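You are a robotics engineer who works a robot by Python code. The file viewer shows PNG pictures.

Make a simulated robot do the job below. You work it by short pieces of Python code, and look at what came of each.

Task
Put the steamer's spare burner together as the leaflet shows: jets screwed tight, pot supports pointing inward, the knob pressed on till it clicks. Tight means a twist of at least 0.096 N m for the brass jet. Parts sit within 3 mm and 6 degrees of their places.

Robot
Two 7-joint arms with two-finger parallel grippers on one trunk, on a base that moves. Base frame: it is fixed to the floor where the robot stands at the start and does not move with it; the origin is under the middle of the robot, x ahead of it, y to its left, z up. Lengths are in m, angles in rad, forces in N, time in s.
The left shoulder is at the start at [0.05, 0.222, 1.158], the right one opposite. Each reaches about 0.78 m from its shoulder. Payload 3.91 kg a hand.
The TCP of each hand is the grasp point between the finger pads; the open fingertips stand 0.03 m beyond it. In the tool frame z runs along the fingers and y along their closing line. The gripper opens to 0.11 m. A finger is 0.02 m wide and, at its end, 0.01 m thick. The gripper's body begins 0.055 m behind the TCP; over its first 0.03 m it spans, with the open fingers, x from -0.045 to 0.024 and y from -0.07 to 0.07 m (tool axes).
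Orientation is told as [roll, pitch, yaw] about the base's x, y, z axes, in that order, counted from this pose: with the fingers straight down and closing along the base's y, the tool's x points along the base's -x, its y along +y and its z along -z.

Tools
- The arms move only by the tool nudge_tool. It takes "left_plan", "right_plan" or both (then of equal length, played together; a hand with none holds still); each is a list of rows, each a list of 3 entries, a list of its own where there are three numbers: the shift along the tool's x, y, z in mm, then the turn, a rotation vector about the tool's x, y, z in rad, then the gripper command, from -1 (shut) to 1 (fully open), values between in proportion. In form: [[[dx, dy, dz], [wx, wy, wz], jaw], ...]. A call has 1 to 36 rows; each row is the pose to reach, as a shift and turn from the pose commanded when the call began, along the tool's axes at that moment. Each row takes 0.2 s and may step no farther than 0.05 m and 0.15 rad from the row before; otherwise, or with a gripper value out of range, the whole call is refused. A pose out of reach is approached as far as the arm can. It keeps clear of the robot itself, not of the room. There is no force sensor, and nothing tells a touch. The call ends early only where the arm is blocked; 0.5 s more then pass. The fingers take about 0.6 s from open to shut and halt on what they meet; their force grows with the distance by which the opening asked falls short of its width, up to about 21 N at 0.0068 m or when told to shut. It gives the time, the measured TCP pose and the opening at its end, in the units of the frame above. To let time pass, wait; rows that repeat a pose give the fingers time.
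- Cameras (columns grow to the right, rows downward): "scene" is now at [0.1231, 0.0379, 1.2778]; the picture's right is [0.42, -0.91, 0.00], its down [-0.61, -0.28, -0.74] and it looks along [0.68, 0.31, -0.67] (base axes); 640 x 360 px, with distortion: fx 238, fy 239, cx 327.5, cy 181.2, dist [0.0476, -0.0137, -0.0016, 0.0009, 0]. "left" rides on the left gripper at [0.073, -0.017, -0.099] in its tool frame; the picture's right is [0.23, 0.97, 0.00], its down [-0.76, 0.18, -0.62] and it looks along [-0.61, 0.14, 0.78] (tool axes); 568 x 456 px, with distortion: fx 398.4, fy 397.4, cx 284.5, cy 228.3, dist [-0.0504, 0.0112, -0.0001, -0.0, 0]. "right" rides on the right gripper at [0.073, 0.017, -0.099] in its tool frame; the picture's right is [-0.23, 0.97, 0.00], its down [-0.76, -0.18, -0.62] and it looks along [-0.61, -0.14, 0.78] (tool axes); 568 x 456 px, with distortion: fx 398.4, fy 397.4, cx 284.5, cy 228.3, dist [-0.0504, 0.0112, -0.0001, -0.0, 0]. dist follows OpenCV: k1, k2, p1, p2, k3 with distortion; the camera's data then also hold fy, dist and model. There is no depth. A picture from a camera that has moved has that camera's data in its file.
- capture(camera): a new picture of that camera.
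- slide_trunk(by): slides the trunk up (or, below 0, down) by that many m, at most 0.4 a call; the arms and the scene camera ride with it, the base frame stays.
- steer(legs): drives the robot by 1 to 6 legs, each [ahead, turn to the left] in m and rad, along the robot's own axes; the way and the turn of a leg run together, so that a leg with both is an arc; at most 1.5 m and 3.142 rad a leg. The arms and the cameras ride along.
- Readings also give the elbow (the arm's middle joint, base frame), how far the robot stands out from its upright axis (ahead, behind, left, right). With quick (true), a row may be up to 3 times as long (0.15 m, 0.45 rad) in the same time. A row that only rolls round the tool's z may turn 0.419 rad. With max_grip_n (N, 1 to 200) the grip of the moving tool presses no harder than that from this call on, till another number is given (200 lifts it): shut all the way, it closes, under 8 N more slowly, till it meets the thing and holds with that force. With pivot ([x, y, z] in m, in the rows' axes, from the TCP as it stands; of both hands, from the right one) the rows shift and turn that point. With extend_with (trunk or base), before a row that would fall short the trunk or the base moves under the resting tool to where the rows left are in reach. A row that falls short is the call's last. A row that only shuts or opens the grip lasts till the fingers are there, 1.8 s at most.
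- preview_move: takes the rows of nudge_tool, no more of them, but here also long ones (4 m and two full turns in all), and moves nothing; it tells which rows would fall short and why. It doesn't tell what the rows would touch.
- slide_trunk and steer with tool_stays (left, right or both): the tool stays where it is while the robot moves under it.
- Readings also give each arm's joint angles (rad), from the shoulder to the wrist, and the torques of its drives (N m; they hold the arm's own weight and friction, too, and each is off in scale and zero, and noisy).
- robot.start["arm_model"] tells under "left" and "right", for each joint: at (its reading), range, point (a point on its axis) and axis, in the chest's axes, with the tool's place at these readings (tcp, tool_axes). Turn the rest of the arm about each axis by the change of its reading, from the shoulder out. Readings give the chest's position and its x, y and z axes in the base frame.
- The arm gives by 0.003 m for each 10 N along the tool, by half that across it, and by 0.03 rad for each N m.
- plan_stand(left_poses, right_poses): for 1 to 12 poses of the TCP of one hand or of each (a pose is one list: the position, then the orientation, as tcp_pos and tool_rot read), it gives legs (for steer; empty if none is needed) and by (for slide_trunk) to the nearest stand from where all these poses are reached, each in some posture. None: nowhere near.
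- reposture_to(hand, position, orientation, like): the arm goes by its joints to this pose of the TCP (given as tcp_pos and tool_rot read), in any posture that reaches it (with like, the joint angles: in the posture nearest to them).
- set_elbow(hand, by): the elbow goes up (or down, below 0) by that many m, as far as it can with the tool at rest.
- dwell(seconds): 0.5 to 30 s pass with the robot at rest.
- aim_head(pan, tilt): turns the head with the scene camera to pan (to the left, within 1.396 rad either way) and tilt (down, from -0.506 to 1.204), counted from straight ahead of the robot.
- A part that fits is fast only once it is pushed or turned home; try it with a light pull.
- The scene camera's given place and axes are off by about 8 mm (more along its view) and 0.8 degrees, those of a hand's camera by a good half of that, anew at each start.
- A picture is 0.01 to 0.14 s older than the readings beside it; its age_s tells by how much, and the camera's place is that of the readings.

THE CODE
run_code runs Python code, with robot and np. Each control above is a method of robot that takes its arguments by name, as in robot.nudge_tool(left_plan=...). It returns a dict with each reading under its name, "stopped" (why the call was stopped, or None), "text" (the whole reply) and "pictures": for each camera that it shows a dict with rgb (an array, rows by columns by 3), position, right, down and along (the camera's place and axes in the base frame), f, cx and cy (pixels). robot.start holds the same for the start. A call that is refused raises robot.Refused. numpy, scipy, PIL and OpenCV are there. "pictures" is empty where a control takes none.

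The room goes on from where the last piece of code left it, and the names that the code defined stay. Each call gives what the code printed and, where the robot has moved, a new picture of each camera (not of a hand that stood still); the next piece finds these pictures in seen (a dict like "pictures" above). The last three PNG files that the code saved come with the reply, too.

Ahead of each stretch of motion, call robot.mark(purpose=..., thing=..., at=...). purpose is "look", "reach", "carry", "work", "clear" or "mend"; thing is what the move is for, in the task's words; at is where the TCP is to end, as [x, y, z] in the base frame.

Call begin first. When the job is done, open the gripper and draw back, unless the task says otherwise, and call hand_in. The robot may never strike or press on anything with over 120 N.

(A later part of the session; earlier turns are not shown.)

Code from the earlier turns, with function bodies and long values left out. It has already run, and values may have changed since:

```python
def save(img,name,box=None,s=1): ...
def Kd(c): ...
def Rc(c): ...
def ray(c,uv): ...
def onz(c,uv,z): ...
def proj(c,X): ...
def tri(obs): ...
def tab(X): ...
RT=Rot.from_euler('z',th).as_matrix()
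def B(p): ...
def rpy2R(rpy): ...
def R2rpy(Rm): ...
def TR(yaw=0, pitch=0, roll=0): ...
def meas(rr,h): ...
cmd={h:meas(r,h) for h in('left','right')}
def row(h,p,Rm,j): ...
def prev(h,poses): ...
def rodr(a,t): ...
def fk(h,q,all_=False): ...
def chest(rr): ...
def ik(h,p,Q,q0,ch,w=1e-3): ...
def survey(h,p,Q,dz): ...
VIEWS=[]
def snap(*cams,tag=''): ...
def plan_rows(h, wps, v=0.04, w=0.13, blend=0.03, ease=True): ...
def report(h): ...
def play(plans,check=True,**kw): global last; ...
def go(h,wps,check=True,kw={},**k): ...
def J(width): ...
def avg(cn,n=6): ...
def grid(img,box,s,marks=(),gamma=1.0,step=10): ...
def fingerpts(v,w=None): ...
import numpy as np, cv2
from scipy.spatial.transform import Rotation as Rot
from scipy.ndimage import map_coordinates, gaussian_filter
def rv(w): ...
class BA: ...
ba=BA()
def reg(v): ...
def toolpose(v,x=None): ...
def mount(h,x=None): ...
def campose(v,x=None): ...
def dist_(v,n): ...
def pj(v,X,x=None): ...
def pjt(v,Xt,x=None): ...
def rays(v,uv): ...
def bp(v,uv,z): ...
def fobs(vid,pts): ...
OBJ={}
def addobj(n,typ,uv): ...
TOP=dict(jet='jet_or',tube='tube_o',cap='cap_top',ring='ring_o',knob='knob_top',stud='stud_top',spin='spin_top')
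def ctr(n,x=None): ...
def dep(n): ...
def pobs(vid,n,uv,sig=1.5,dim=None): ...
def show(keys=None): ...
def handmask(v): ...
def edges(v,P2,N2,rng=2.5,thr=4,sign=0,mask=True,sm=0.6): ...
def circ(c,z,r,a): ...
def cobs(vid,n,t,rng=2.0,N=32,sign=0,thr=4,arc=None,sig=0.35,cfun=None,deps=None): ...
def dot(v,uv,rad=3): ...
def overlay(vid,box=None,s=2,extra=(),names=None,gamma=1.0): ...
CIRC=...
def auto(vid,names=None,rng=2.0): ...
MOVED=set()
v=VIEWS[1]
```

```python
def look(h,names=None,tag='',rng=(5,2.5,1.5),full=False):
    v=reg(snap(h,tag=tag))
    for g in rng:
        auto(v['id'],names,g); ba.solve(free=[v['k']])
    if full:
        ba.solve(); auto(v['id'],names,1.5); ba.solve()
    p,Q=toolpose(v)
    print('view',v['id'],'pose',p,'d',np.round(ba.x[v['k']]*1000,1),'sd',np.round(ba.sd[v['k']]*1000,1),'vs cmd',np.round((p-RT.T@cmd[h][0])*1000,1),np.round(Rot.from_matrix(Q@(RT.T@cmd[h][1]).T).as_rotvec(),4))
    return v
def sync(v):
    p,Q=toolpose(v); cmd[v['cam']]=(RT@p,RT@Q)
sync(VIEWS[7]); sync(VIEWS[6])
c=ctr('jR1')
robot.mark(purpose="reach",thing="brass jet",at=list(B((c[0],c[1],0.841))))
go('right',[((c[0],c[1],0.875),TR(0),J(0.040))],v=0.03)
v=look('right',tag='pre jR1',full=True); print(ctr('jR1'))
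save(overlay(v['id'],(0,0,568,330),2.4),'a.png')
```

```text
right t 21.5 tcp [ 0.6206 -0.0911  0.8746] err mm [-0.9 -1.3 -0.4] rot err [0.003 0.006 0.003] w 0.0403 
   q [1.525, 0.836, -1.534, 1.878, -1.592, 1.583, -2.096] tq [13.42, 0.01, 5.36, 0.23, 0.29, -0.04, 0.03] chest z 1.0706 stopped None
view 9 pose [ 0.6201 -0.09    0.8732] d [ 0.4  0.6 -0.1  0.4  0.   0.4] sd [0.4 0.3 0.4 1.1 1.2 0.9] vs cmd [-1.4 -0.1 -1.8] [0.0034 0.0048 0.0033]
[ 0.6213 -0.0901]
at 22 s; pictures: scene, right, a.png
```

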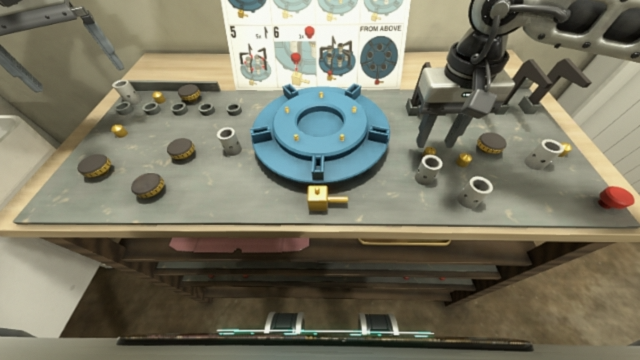

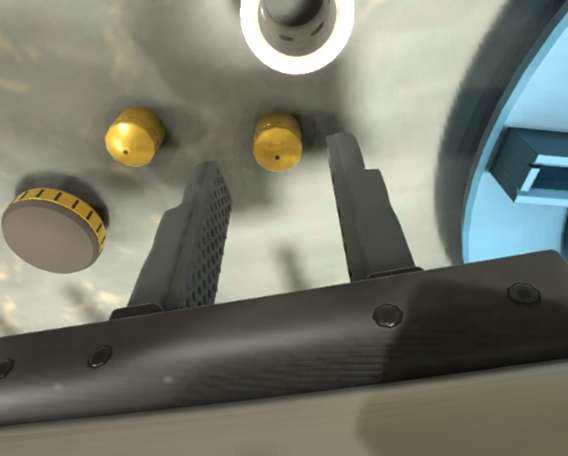

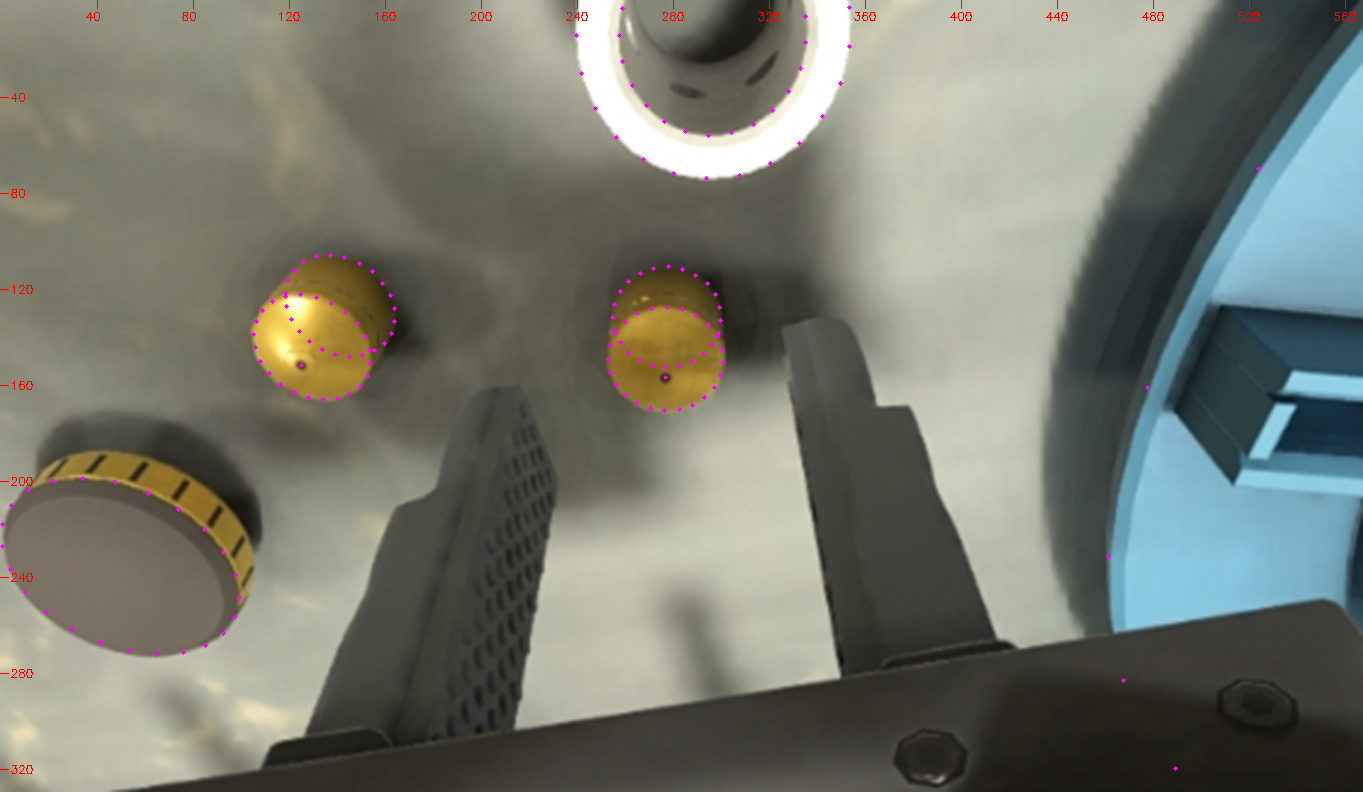

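```python
sync(v); c=ctr('jR1').copy()
rows=plan_rows('right',[((c[0],c[1],0.841),TR(0),J(0.032))],v=0.018)
rows+=[(rows[-1][0],rows[-1][1],-1.0)]
play({'right':rows})
MOVED.add('jR1')
v=look('right',tag='grip jR1')
def heldjet(v,guess=None):
    # jet's foot centre in tool axes, from its orifice, rim and foot
    hz=ba.x['jet_or'][0]-ba.x['jet_b'][0]; hr=ba.x['jet_rim'][0]-ba.x['jet_b'][0]; rr=ba.x['jet_rim'][1]
    return hz,hr,rr
p,Q=toolpose(v); f=Q.T@(np.r_[c,ba.x['jet_b'][0]]-p); print('foot in tool axes if unmoved',f)
d=dot(v,pj(v,np.r_[c,ba.x['jet_or'][0]])[0],6); X=bp(v,d,ba.x['jet_or'][0]); print('orifice',X,Q.T@(X-p))
save(overlay(v['id'],(200,110,360,250),8),'a.png')
```

```text
right t 23.0 tcp [ 0.6239 -0.0904  0.8418] err mm [ 2.6 -0.4  0.8] rot err [-0.003  0.002  0.001] w 0.02 
   q [1.468, 0.826, -1.566, 1.862, -1.662, 1.527, -2.098] tq [13.27, 1.28, 5.17, 0.61, 0.16, -0.11, 0.01] chest z 1.0705 stopped None
view 10 pose [ 0.6232 -0.0896  0.8416] d [-0.1  0.1 -0.1 -0.7 -0.6  0.8] sd [0.1 0.1 0.1 1.  1.1 0.6] vs cmd [1.9 0.4 0.6] [-0.0043 -0.0008  0.0024]
foot in tool axes if unmoved [ 0.0019 -0.0003  0.035 ]
orifice [ 0.6215 -0.0899  0.8304] [ 0.0016 -0.0003  0.0112]
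at 23 s; pictures: scene, right, a.png
```

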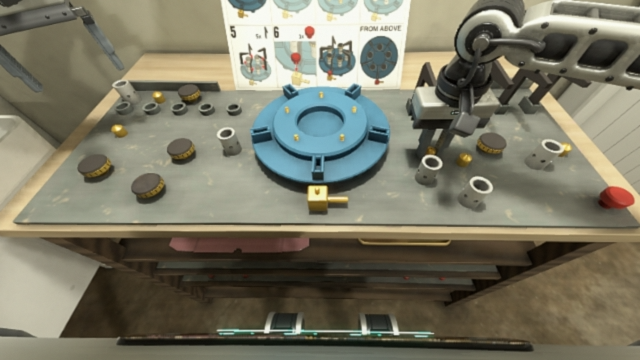

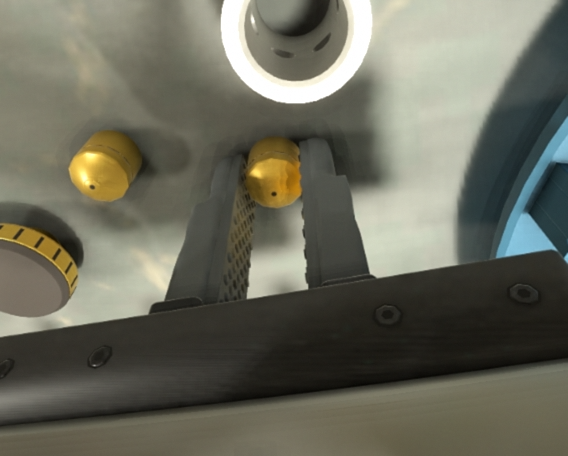

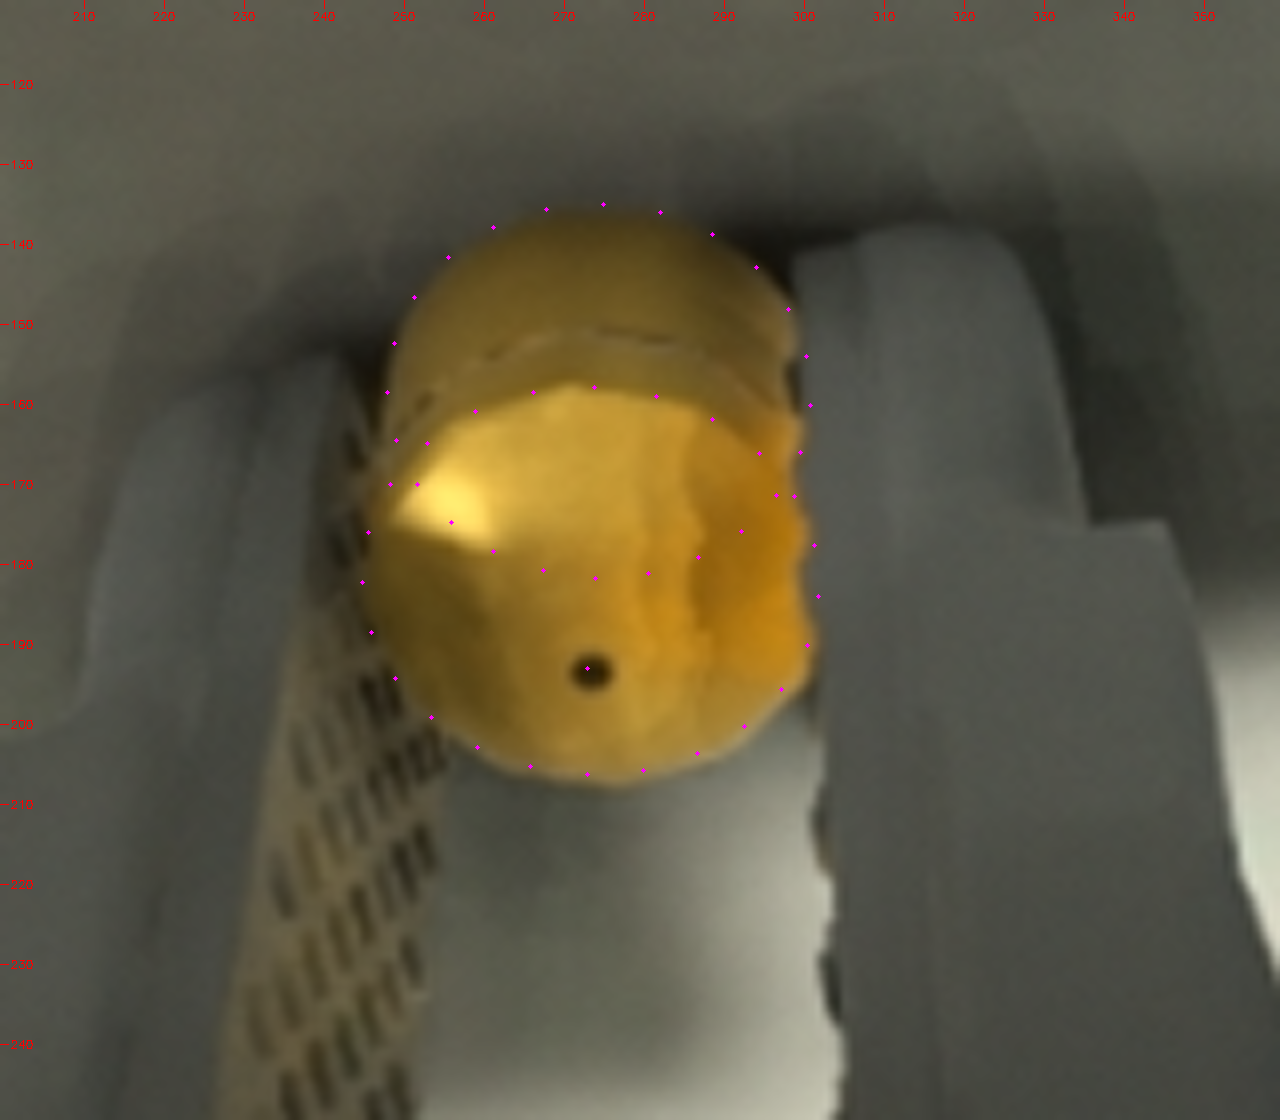

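```python
def soft(v,g=0.5):
    h=v['cam']; p,Q=toolpose(v); pc,Qc=cmd[h]
    cmd[h]=(pc+g*(RT@p-pc),Rot.from_rotvec(g*Rot.from_matrix(RT@Q@Qc.T).as_rotvec()).as_matrix()@Qc)
def at(X,Qb,f): return np.array(X)-RT.T@Qb@np.array(f)
soft(v)
F=np.array([0.0016,-0.0003,0.035]); s=ctr('s4'); Qp=TR(0.65)
robot.mark(purpose="carry",thing="brass jet",at=list(B(at((s[0],s[1],0.868),Qp,F))))
p0=RT.T@cmd['right'][0]
go('right',[((p0[0],p0[1],0.935),TR(0.1),-1),(at((s[0],s[1],0.905),Qp,F),Qp,-1),(at((s[0],s[1],0.890),Qp,F),Qp,-1)],v=[0.035,0.035,0.015])
v=look('right',tag='jet over s4',full=True)
def footerr(v,F,target):
    p,Q=toolpose(v); X=p+Q@F; print('foot',X,'off mm',np.round((X[:2]-target[:2])*1000,2),'tilt',Q[:2,2]); return X
print(dot(v,pjt(v,F-[0,0,.0238])[0],6),pjt(v,F-[0,0,.0238]))
footerr(v,F,ctr('s4')); show(['m_right','body','stud_top','b_o'])
save(overlay(v['id'],(0,0,568,330),2.4),'a.png'); save(overlay(v['id'],(220,90,340,220),8),'b.png')
```

```text
right t 25.2 tcp [0.6957 0.0562 0.9282] err mm [ 0.7 -0.   3.2] rot err [-0.002  0.001 -0.002] w 0.02 
   q [1.644, 0.269, -1.504, 1.309, -1.525, 1.674, -2.738] tq [16.73, 1.01, 5.2, 0.27, 0.14, -0.22, 0.07] chest z 1.0662 stopped None
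view 11 pose [0.6959 0.0564 0.9273] d [ 0.9 -0.7 -0.4 -0.7 -0.1  0.1] sd [0.3 0.3 0.4 1.1 1.2 1.1] vs cmd [0.9 0.2 2.3] [-0.0018  0.0011 -0.003 ]
[273.5262 193.5833] [[273.3724 193.6453]]
foot [0.6947 0.0551 0.8923] off mm [ 1.41 -0.  ] tilt [-0.0011 -0.0018]
m_right [ 0.0027  0.0038 -0.0049 -0.0028  0.0016  0.0013] +- [0.0004 0.0003 0.0007 0.0015 0.0012 0.001 ]
body [0.6715 0.1216 0.0022] +- [0.0005 0.0003 0.0014]
stud_top [0.8686 0.0036] +- [0.0009 0.0001]
b_o [0.8596 0.09  ] +- [0.0009 0.0001]
at 25 s; pictures: scene, right, a.png, b.png
```

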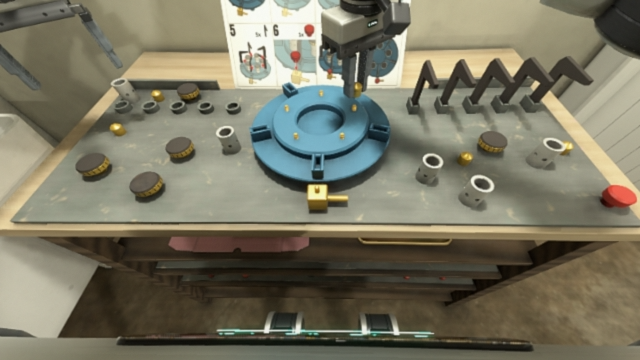

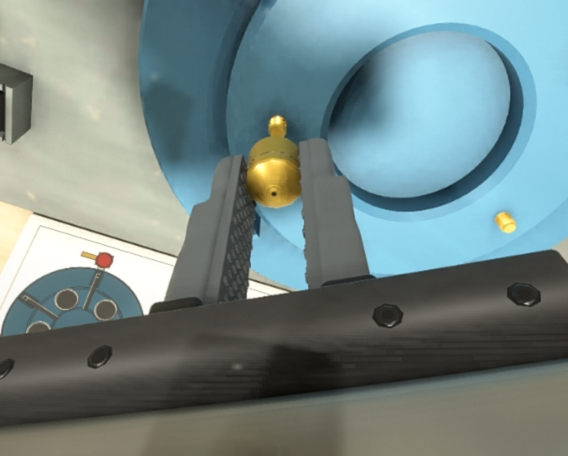

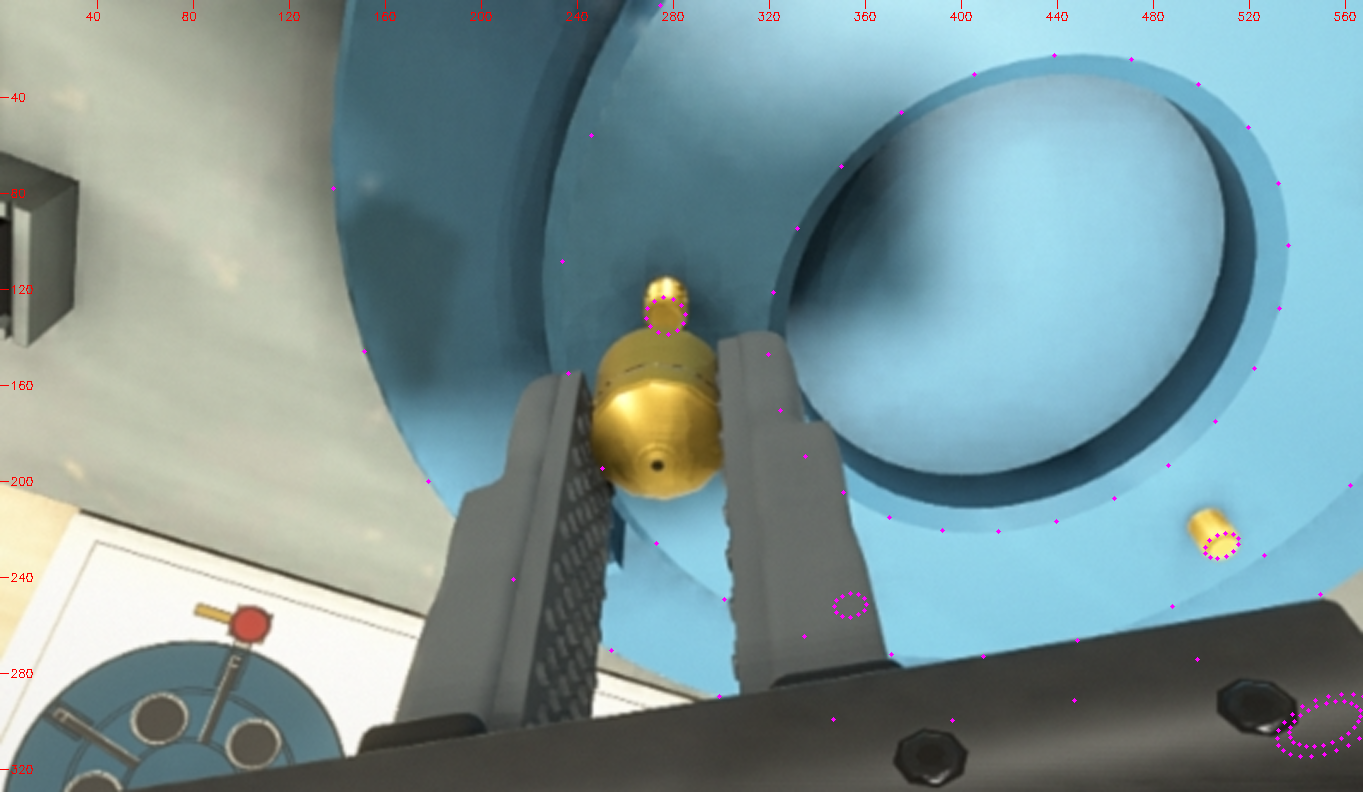

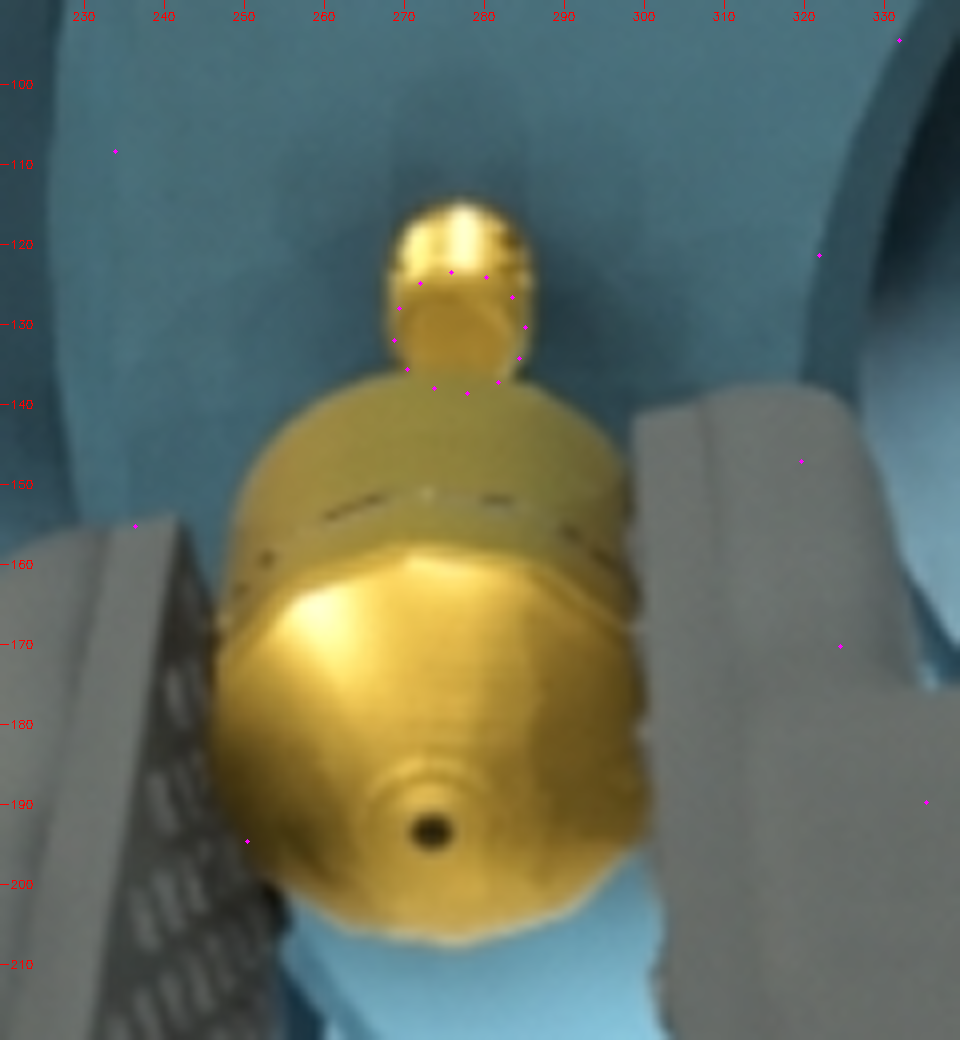

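```python
v=VIEWS[11]
im=avg('right',6)
g=im.astype(np.float32)
cl=cv2.createCLAHE(6,(4,4)); e=np.stack([cl.apply(im[:,:,i]) for i in range(3)],2)
a=np.linspace(0,2*np.pi,72,endpoint=False)
mk=[(p[0],p[1],(255,0,255)) for t in('b_o','b_i','b_p') for p in pj(v,circ(ctr('body'),*ba.x[t],a))]
save(grid(e,(120,0,568,290),3.1,mk,step=20),'a.png')
for k,b in ba.blocks.items():
    if k[0]=='c' and k[1]==11:
        r=b[1](ba.x)*0.5/b[2]; print(k,len(r),np.round(np.median(np.abs(r)),2))
save(grid(im,(0,200,170,345),8),'b.png')
```

```text
('c', 11, 's1', 'stud_top') 12 0.31
('c', 11, 's4', 'stud_top') 8 0.36
('c', 11, 'body', 'b_i') 47 0.13
at 25 s; pictures: a.png, b.png
```

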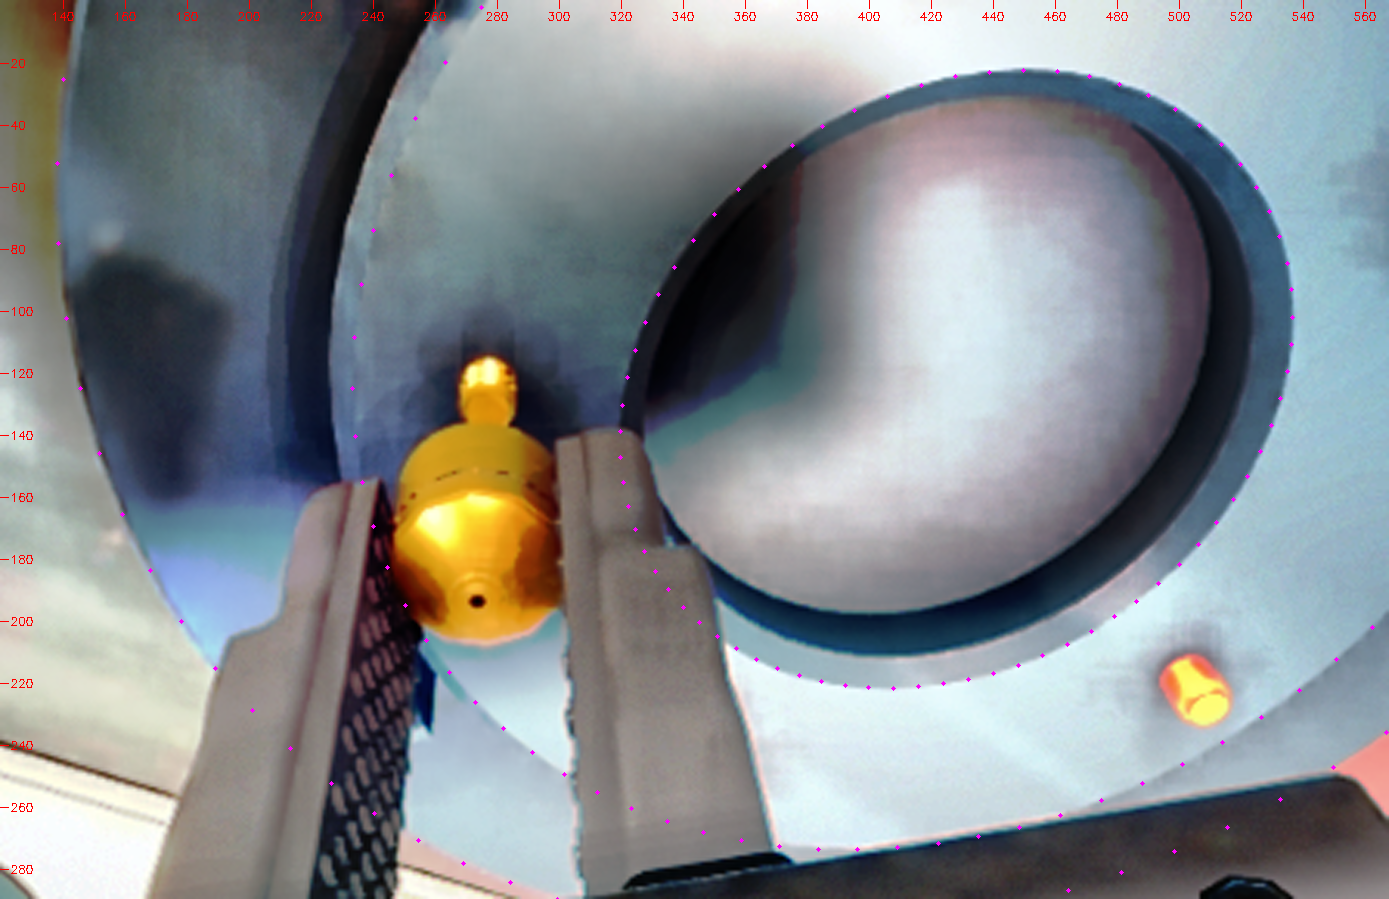

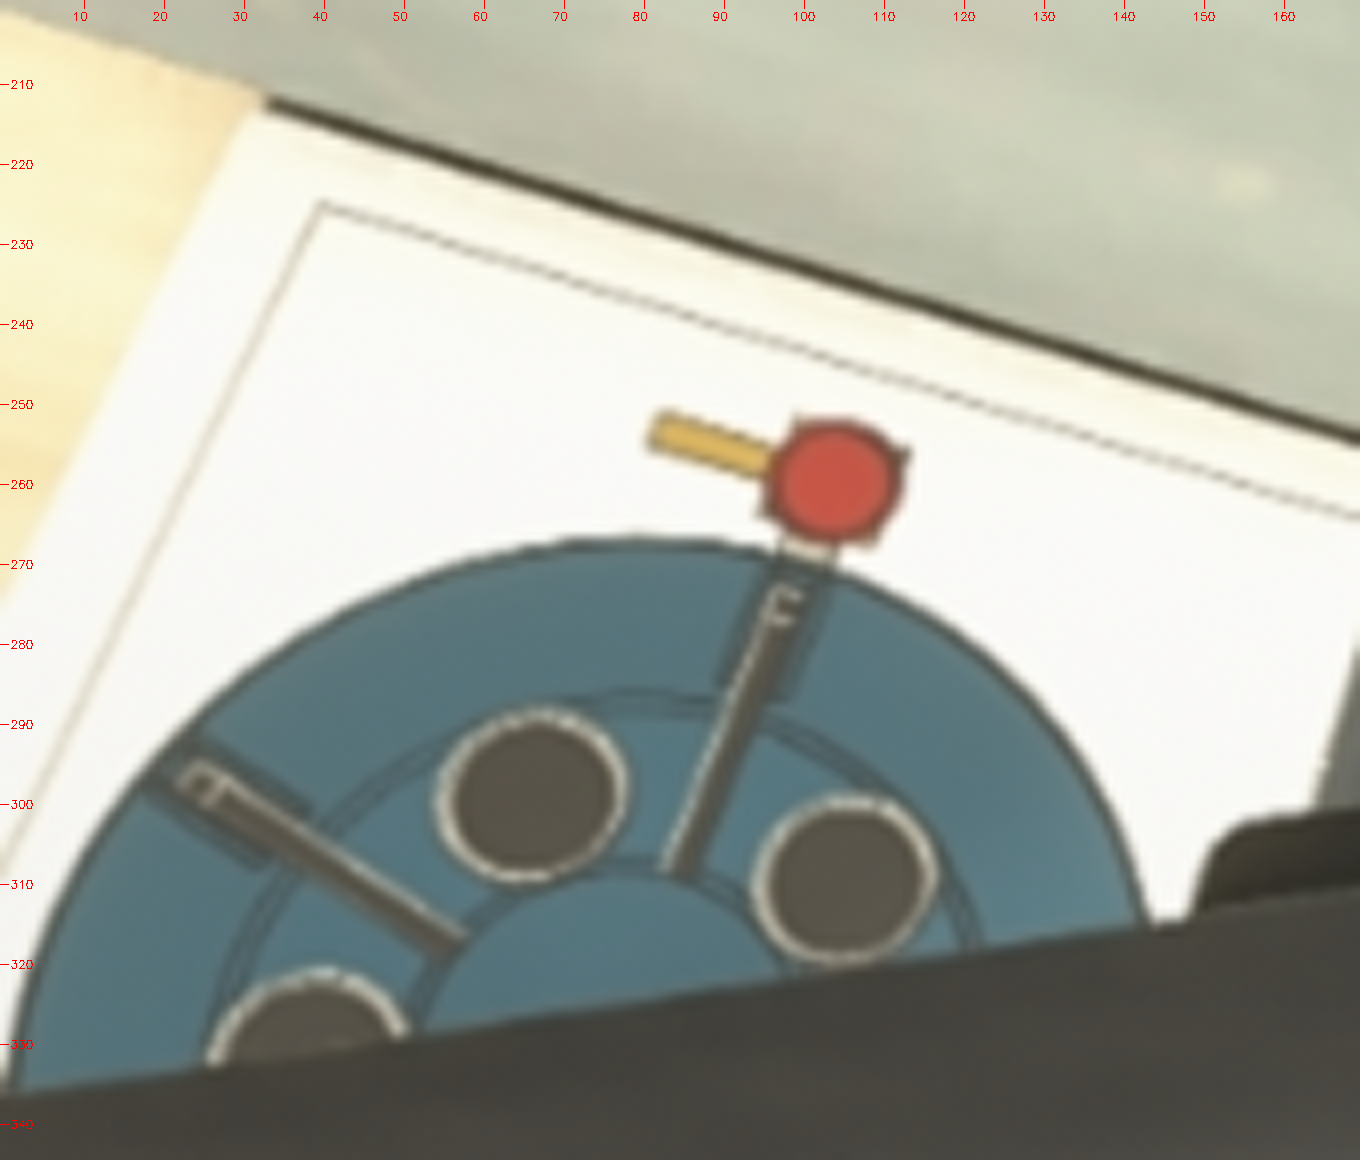

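```python
import inspect
def cobs(vid,n,t,rng=2.0,N=32,sign=0,thr=4,arc=None,sig=0.35,cfun=None,deps=None,nmin=None):
    v=reg(VIEWS[vid]); z,r=ba.x[t]; cf=cfun or (lambda x:ctr(n,x)); c=cf(ba.x)
    o,Rr=campose(v); key=('c',vid,n,t); ba.blocks.pop(key,None)
    a=np.linspace(0,2*np.pi,N,endpoint=False)
    if arc is not None: a=np.arctan2(*(o[:2]-c)[::-1])+np.linspace(arc[0],arc[1],N)
    X=circ(c,z,r,a); a=a[(X-o)@Rr[:,2]>0.6*np.linalg.norm(X-o,axis=1)]
    if len(a)<3: return 0
    P2=pj(v,circ(c,z,r,a)); T2=pj(v,circ(c,z,r,a+1e-3))-P2; N2=np.c_[T2[:,1],-T2[:,0]]; N2/=np.linalg.norm(N2,axis=1)[:,None]
    N2*=np.sign(np.sum(N2*(pj(v,circ(c,z,r*1.01,a))-P2),1))[:,None]
    E,i=edges(v,P2,N2,rng,thr,sign)
    if len(i)<(nmin or (6 if n=='body' else N*0.3)): return 0
    a=a[i];N2=N2[i]; s=sig*np.sqrt(max(len(i),6)/6)
    ba.add(key,(deps or dep(n))+[t,v['k'],'m_'+v['cam']],lambda x:np.sum((pj(v,circ(cf(x),*x[t],a))-E)*N2,1)/s,0.5/s)
    return len(i)
def auto(vid,names=None,rng=2.0):
    v=reg(VIEWS[vid]); hand=v['cam']!='scene'; o,Rr=campose(v)
    if 'mask' not in v: v['mask']=handmask(v)
    for n,typ in OBJ.items():
        if names is not None and n not in names: continue
        if n in MOVED: continue
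        if typ=='body':
            for t in CIRC['body']: cobs(vid,n,t,rng,N=90,sig=.4 if t!='b_p' else .8,thr=3)
            continue
        X=np.r_[ctr(n),ba.x[TOP[typ]][0]]
        if (X-o)@Rr[:,2]<0.55*np.linalg.norm(X-o): continue
        if typ=='tube': cobs(vid,n,'tube_o',rng,sign=-1); cobs(vid,n,'tube_i',rng,sign=1)
        if typ=='ring' and hand: cobs(vid,n,'ring_o',rng,sign=-1); cobs(vid,n,'ring_i',rng,sign=1)
        if typ=='cap': cobs(vid,n,'cap_top',rng,arc=(1.4,4.9),N=20,sig=.5)
        if typ=='knob': cobs(vid,n,'knob_top',rng)
        if typ=='jet' and hand:
            p=pj(v,X)[0]; d=dot(v,p,int(max(3,rng)))
            if d is not None and not v['mask'][int(p[1]),int(p[0])] and np.linalg.norm(X-o)<0.42: pobs(vid,n,d,0.3); cobs(vid,n,'jet_rim',rng,arc=(1.7,4.6),N=16,sig=.6)
        if typ=='stud' and hand: cobs(vid,n,'stud_top',min(rng,2),N=12,arc=(1.5,4.8),sig=.4,nmin=8); cobs(vid,n,'stud_b',min(rng,2),arc=(-1.2,1.2),N=8,nmin=6)
def maskheld(v,F,r,hgt):
    a=np.linspace(0,2*np.pi,24); X=np.r_[circ(F,F[2],r,a),circ(F,F[2]-hgt,r,a)]
    m=handmask(v).astype(np.uint8); cv2.fillConvexPoly(m,cv2.convexHull(pjt(v,X).astype(np.int32)),1); v['mask']=m>0
HELD={'left':None,'right':None}
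def look(h,names=None,tag='',rng=(5,2.5,1.5),full=False):
    v=reg(snap(h,tag=tag))
    if HELD[h] is not None: maskheld(v,*HELD[h])
    for g in rng:
        auto(v['id'],names,g); ba.solve(free=[v['k']])
    if full:
        ba.solve(); auto(v['id'],names,1.5); ba.solve()
    p,Q=toolpose(v)
    print('view',v['id'],'pose',p,'d',np.round(ba.x[v['k']]*1000,1),'vs cmd',np.round((p-RT.T@cmd[h][0])*1000,1),np.round(Rot.from_matrix(Q@(RT.T@cmd[h][1]).T).as_rotvec(),4),'n',sum(1 for k in ba.blocks if k[1]==v['id']))
    return v
HELD['right']=(F,0.0108,0.022)
maskheld(v,*HELD['right']); auto(11); ba.solve(); footerr(v,F,ctr('s4'))
sync(v); s=ctr('s4')
go('right',[(at((s[0],s[1],0.8720),Qp,F),Qp,-1)],v=0.010)
v=look('right',tag='jet hover s4',full=True); footerr(v,F,ctr('s4'))
save(overlay(v['id'],(0,0,568,330),2.4),'a.png')
```

```text
foot [0.6947 0.0551 0.8924] off mm [ 1.31 -0.01] tilt [-0.001  -0.0017]
right t 26.2 tcp [0.6935 0.0552 0.9078] err mm [-1.  -1.1  0.8] rot err [-0.001 -0.001  0.005] w 0.02 
   q [1.609, 0.279, -1.524, 1.332, -1.55, 1.637, -2.737] tq [16.15, 0.92, 4.99, 0.19, 0.17, -0.16, -0.03] chest z 1.0662 stopped None
view 12 pose [0.6945 0.0554 0.9065] d [ 0.3  0.3 -0.3 -0.2  0.2 -0.4] vs cmd [-0.  -0.9 -0.5] [ 0.0002 -0.      0.0045] n 4
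foot [0.6934 0.0542 0.8715] off mm [ 0.   -0.86] tilt [0.     0.0002]
at 26 s; pictures: scene, right, a.png
```

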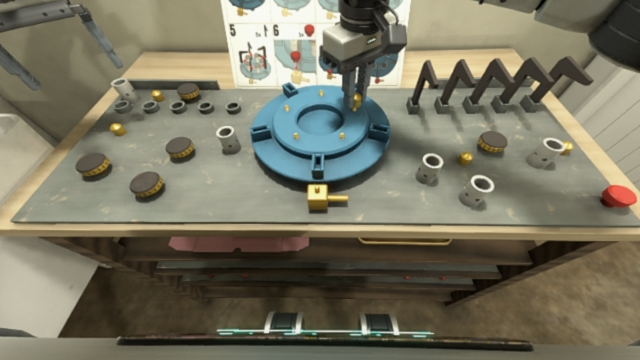

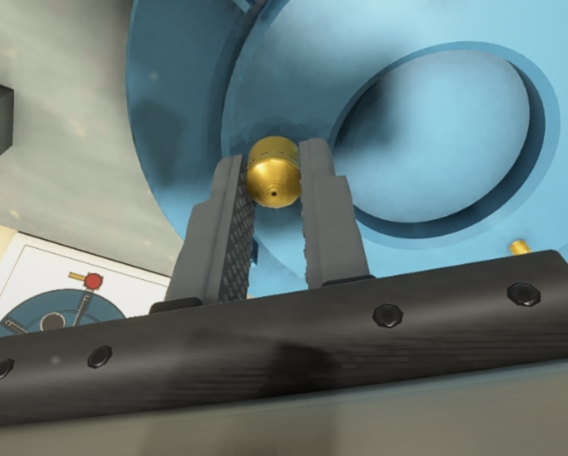

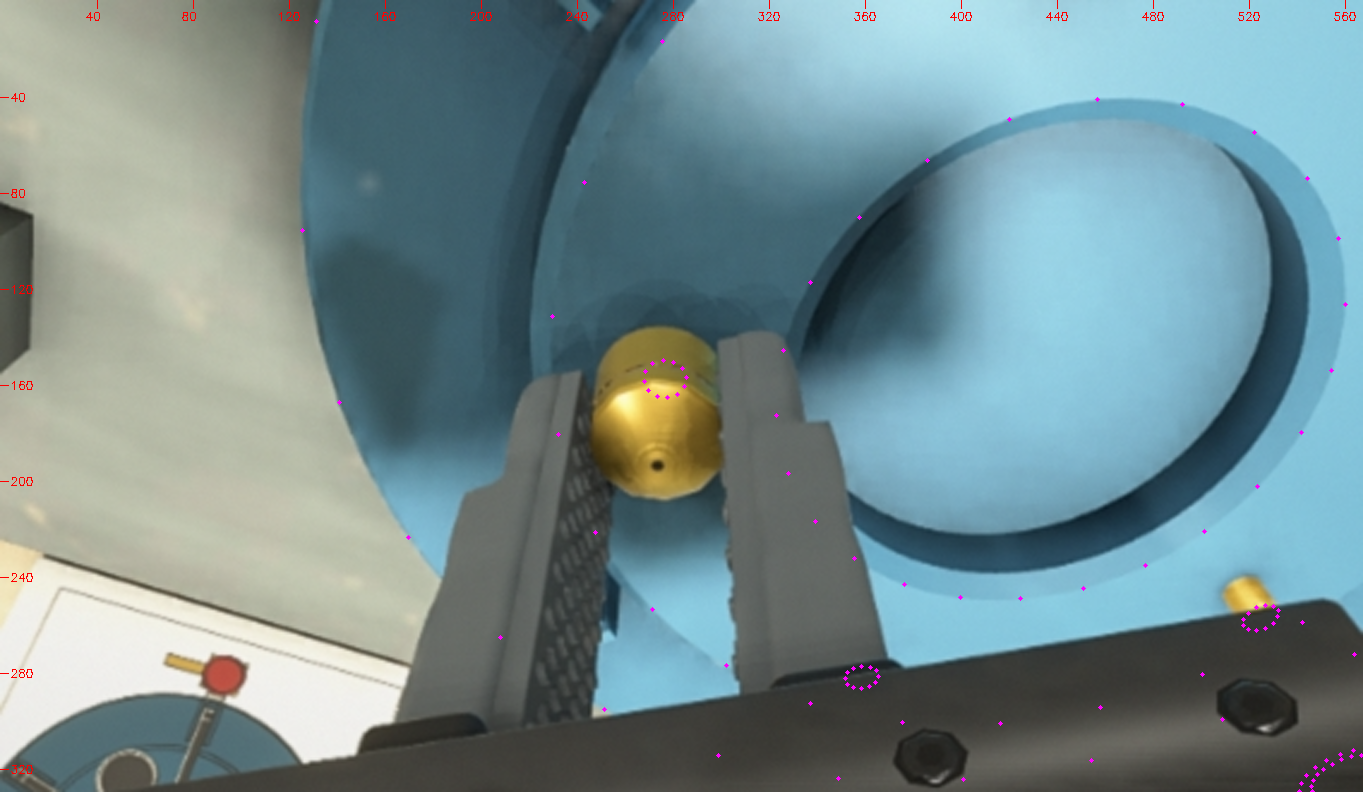

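```python
soft(v,0.75); s=ctr('s4')
go('right',[(at((s[0],s[1],0.8700),Qp,F),Qp,-1),(at((s[0],s[1],0.8645),Qp,F),Qp,-1)],v=0.003,blend=0.001,ease=False)
def jetcheck(v,F):
    d=dot(v,pjt(v,F-[0,0,.0238])[0],8); print('orifice px',d,'shift',None if d is None else d-pjt(v,F-[0,0,.0238])[0])
v=look('right',tag='jet on s4'); footerr(v,F,ctr('s4')); jetcheck(v,F)
```

```text
right t 27.1 tcp [0.6961 0.0549 0.8985] err mm [ 1.6 -1.3 -1. ] rot err [-0.002 -0.     0.   ] w 0.02 
   q [1.593, 0.278, -1.531, 1.33, -1.562, 1.623, -2.735] tq [16.76, 0.21, 5.37, 0.72, 0.36, -0.24, 0.04] chest z 1.0662 stopped None
view 13 pose [0.6949 0.0562 0.8974] d [-0.4  0.6 -0.1  0.1  0.3  0.1] vs cmd [ 0.4 -0.  -2.1] [-0.0016  0.0003  0.0018] n 3
foot [0.6938 0.055  0.8624] off mm [ 0.42 -0.08] tilt [-0.0003 -0.0016]
orifice px [273.6586 193.5595] shift [ 0.2924 -0.0854]
at 27 s; pictures: scene, right
```

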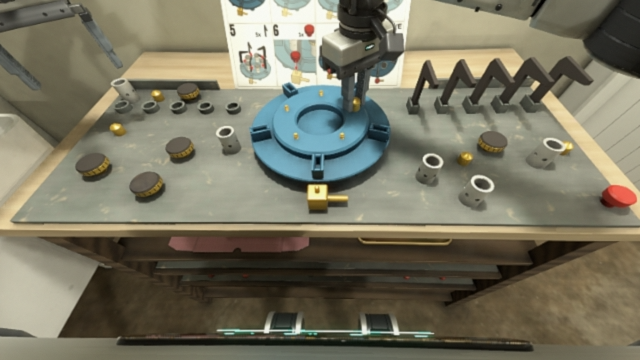

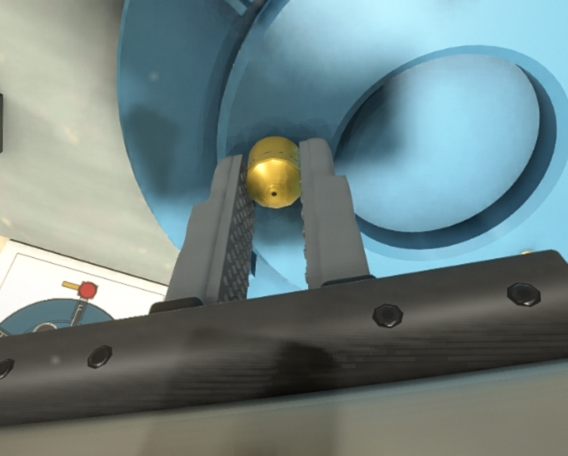

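```python
soft(v,0.5)
def twist(h,s,F,yaw0,yaw1,z0,z1,step=0.35,j=-1.0):
    n=int(np.ceil(abs(yaw1-yaw0)/step)); out=[]
    for t in np.linspace(0,1,n+1)[1:]:
        Q=TR(yaw0+(yaw1-yaw0)*t); out.append((B(at((s[0],s[1],z0+(z1-z0)*t),Q,F)),Q,j))
    return out
robot.mark(purpose="work",thing="brass jet",at=list(B(at((s[0],s[1],0.8596),Qp,F))))
rows=plan_rows('right',[(at((s[0],s[1],0.8605),Qp,F),Qp,-1)],v=0.003)+twist('right',s,F,0.65,-0.9,0.8605,0.8600,0.3)
try:
    play({'right':rows})
    v=look('right',tag='jet s4 turn1'); footerr(v,F,ctr('s4')); jetcheck(v,F)
except robot.Refused as e: print('refused',e)
```

```text
right t 28.9 tcp [0.6948 0.052  0.8977] err mm [ 0.2 -2.   2.7] rot err [ 0.004 -0.002  0.004] w 0.0198 
   q [1.588, 0.29, -1.525, 1.34, -1.566, 1.62, -1.185] tq [13.67, -1.08, 4.16, 0.84, 0.73, -0.59, 0.08] chest z 1.0662 stopped None
view 14 pose [0.6946 0.0536 0.8972] d [ 0.2  0.3  0.   0.4  0.3 -0.3] vs cmd [-0.  -0.4  2.2] [ 0.004  -0.0026  0.003 ] n 5
foot [0.6934 0.0548 0.8622] off mm [ 0.08 -0.27] tilt [0.0026 0.004 ]
orifice px [273.8081 193.7794] shift [0.4418 0.1344]
at 29 s; pictures: scene, right
```

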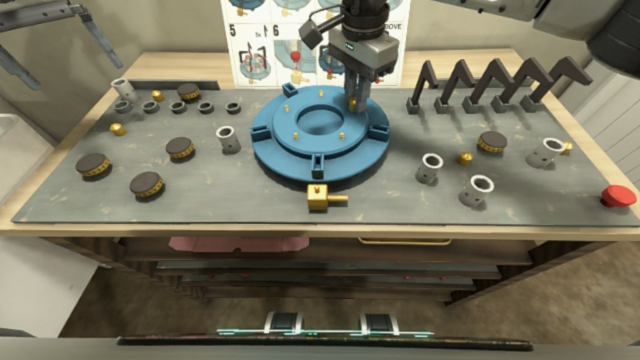

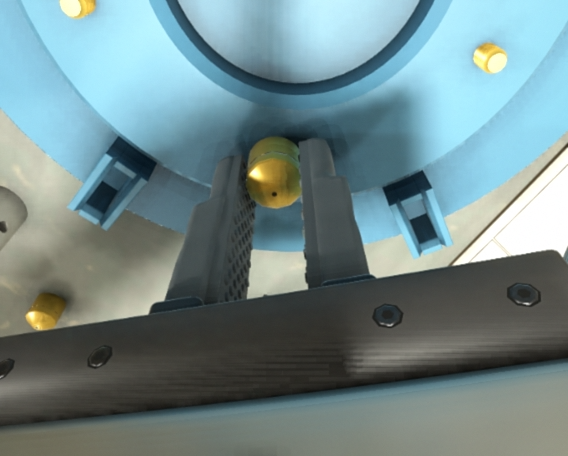

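```python
play({'right':twist('right',s,F,-0.9,-2.9,0.8600,0.8600,0.4)})
v=look('right',tag='jet s4 turn2',full=True); footerr(v,F,ctr('s4')); jetcheck(v,F)
def crops(ids,box=(235,125,315,215),s=5): return np.hstack([grid(VIEWS[i]['rgb'],box,s) for i in ids])
save(crops([13,14,15]),'a.png')
for i in (12,13,14,15): footerr(VIEWS[i],F,ctr('s4'))
show(['m_right','body','stud_top','b_o'])
```

```text
right t 30.4 tcp [0.6908 0.0541 0.8974] err mm [-1.1 -0.2  2.4] rot err [-0.001 -0.004 -0.003] w 0.0198 
   q [1.587, 0.291, -1.539, 1.36, -1.566, 1.609, 0.834] tq [14.25, 0.74, 4.26, 0.14, 0.19, -0.32, 0.05] chest z 1.0694 stopped None
view 15 pose [0.6916 0.0546 0.8966] d [ 0.   0.3  0.  -0.3 -0.5  0.6] vs cmd [-0.3  0.2  1.6] [-0.0011 -0.0035 -0.0027] n 6
foot [0.6932 0.0552 0.8616] off mm [-0.15  0.23] tilt [ 0.0035 -0.0012]
orifice px [273.5403 193.8437] shift [0.1546 0.2624]
foot [0.6934 0.0541 0.8715] off mm [ 0.05 -0.88] tilt [0.0001 0.0001]
foot [0.6938 0.0549 0.8625] off mm [ 0.45 -0.1 ] tilt [-0.0002 -0.0016]
foot [0.6934 0.0546 0.8621] off mm [ 0.12 -0.38] tilt [0.0026 0.0038]
foot [0.6932 0.0552 0.8616] off mm [-0.15  0.23] tilt [ 0.0035 -0.0012]
m_right [ 0.0025  0.0038 -0.005  -0.0015  0.0013  0.0016] +- [0.0003 0.0002 0.0005 0.0011 0.0009 0.0009]
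body [0.6715 0.1215 0.0026] +- [0.0003 0.0002 0.0012]
stud_top [0.8688 0.0036] +- [0.0006 0.0001]
b_o [0.8597 0.09  ] +- [0.0006 0.0001]
at 30 s; pictures: scene, right, a.png
```

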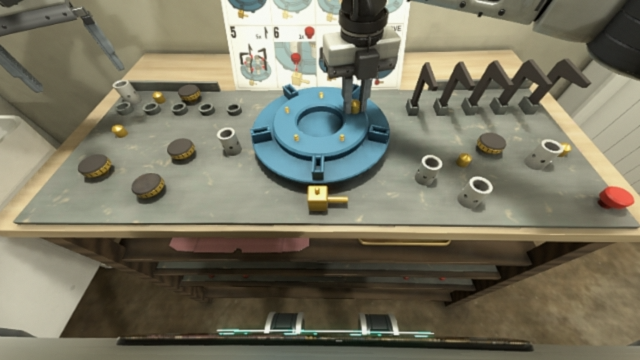

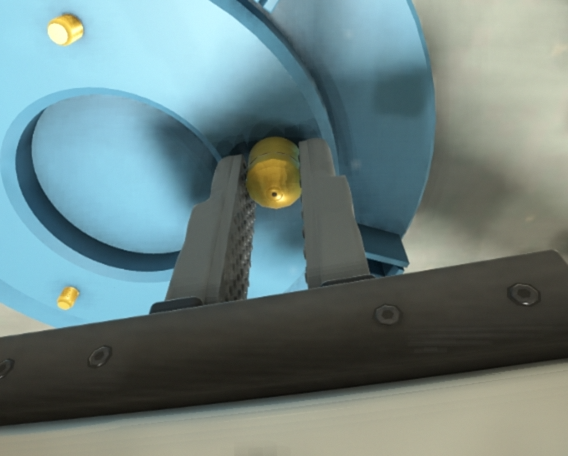

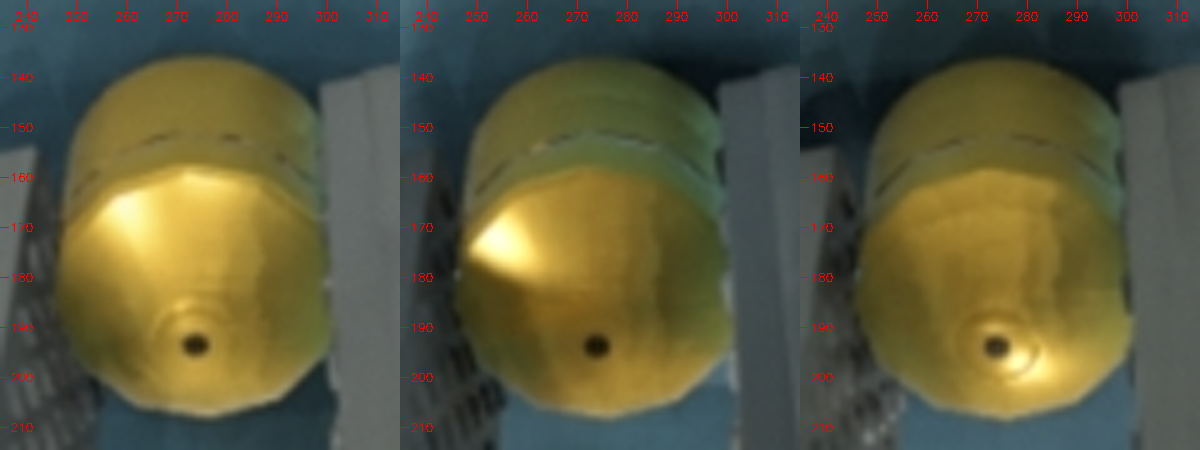

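```python
play({'right':twist('right',s,F,-2.9,-4.95,0.8600,0.8598,0.41)})
v=look('right',tag='jet s4 turn3',full=True); footerr(v,F,ctr('s4')); jetcheck(v,F)
save(crops([14,15,16]),'a.png')
```

```text
right t 31.9 tcp [0.6939 0.0568 0.8976] err mm [0.5 0.1 2.8] rot err [ 0.002 -0.005 -0.001] w 0.0198 
   q [1.621, 0.281, -1.573, 1.34, -1.527, 1.59, 2.876] tq [13.56, 0.31, 4.21, 0.54, 0.48, -0.2, 0.06] chest z 1.0633 stopped None
view 16 pose [0.6937 0.0567 0.8963] d [ 0.1 -0.1 -0.4 -0.   0.3 -0.6] vs cmd [ 0.2 -0.   1.5] [ 0.0026 -0.003  -0.0029] n 5
foot [0.6937 0.0551 0.8613] off mm [0.37 0.17] tilt [0.003  0.0026]
orifice px [273.7882 194.5098] shift [0.3904 0.9379]
at 32 s; pictures: scene, right, a.png
```

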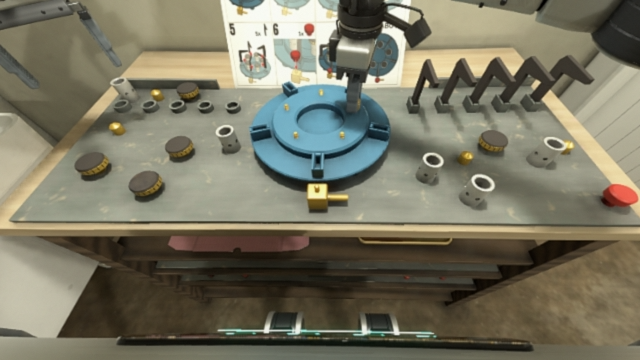

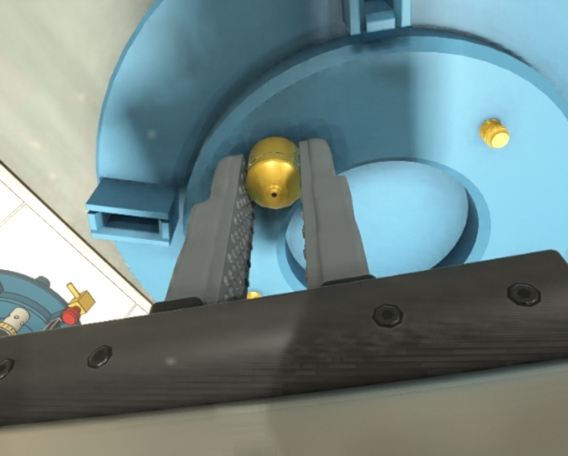

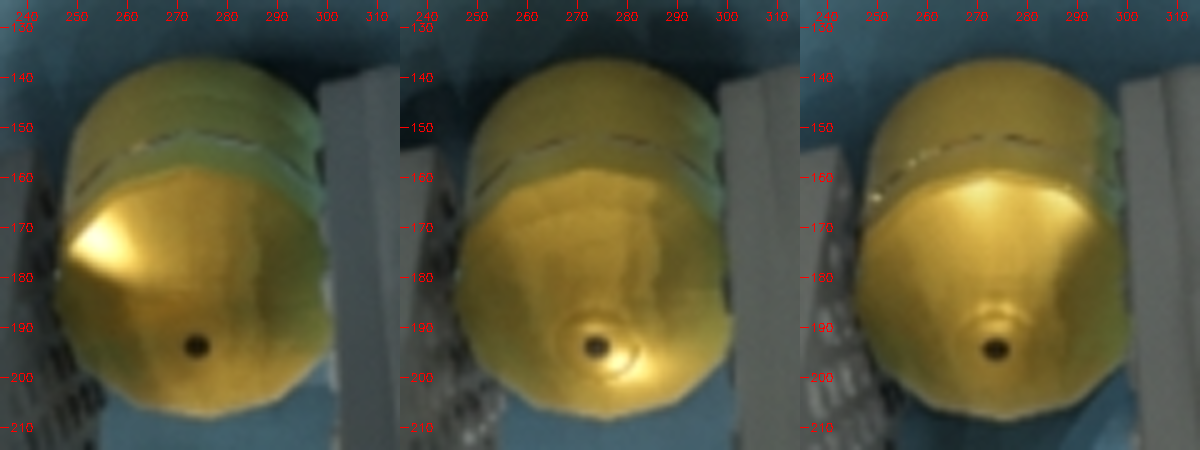

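```python
def jetz(v,s,guess=0.885,rad=8):
    d=dot(v,pj(v,np.r_[s,guess])[0],rad); o,Rr=campose(v); r_=(rays(v,d)@Rr.T)[0]
    t=((s-o[:2])@r_[:2])/(r_[:2]@r_[:2]); X=o+t*r_
    return round(X[2]-0.0238,5),np.round((X[:2]-s)*1000,2)
for i in (12,13,14,15,16): print(i,jetz(VIEWS[i],ctr('s4')),toolpose(VIEWS[i])[0][2],ba.sd.get(VIEWS[i]['k']))
show(['jet_or','jet_b','b_o','stud_b','stud_top'])
im=avg('right',6); save(grid(im,(0,255,110,345),12),'a.png')
```

```text
Traceback (most recent call last):
  File "code31", line 6, in <module>
    for i in (12,13,14,15,16): print(i,jetz(VIEWS[i],ctr('s4')),toolpose(VIEWS[i])[0][2],ba.sd.get(VIEWS[i]['k']))
                                       ~~~~^^^^^^^^^^^^^^^^^^^^
  File "code31", line 3, in jetz
    d=dot(v,pj(v,np.r_[s,guess])[0],rad); o,Rr=campose(v); r_=(rays(v,d)@Rr.T)[0]
                                                               ~~~~^^^^^
  File "code17", line 73, in rays
    n=cv2.undistortPointsIter(np.array(uv,float).reshape(-1,1,2),v['K'],v['D'],None,None,(3,50,1e-9))[:,0]
                              ~~~~~~~~~~~~~~~~~~~~~~~~~~^^^^^^^^
ValueError: cannot reshape array of size 1 into shape (1,2)
at 32 s; pictures: none, as the robot has not moved
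```

```python
for i in (13,14,15,16): print(i,jetz(VIEWS[i],ctr('s4')),toolpose(VIEWS[i])[0][2],ba.sd.get(VIEWS[i]['k']))
show(['jet_or','jet_b','b_o','stud_b','stud_top'])
im=avg('right',6); save(grid(im,(0,255,110,345),12),'a.png')
```

```text
13 (np.float64(0.8631), array([ 0.04, -0.09])) 0.8975192526948949 [0.0002 0.0002 0.0002 0.0011 0.0011 0.0012]
14 (np.float64(0.86294), array([-0.01, -0.  ])) 0.8971739037862659 [0.0003 0.0003 0.0002 0.0011 0.0011 0.0011]
15 (np.float64(0.86225), array([0.01, 0.22])) 0.8966675630636743 [0.0004 0.0002 0.0002 0.001  0.0011 0.0009]
16 (np.float64(0.86225), array([ 0.05, -0.03])) 0.8963217757166068 [0.0002 0.0003 0.0002 0.0011 0.0011 0.0011]
jet_or [0.8311 0.    ] +- [0.0006 0.005 ]
jet_b [0.8073 0.0103] +- [0.0007 0.0001]
b_o [0.8598 0.09  ] +- [0.0005 0.0001]
stud_b [0.8603 0.0038] +- [0.0006 0.0001]
stud_top [0.8689 0.0036] +- [0.0006 0.0001]
at 32 s; pictures: a.png
```

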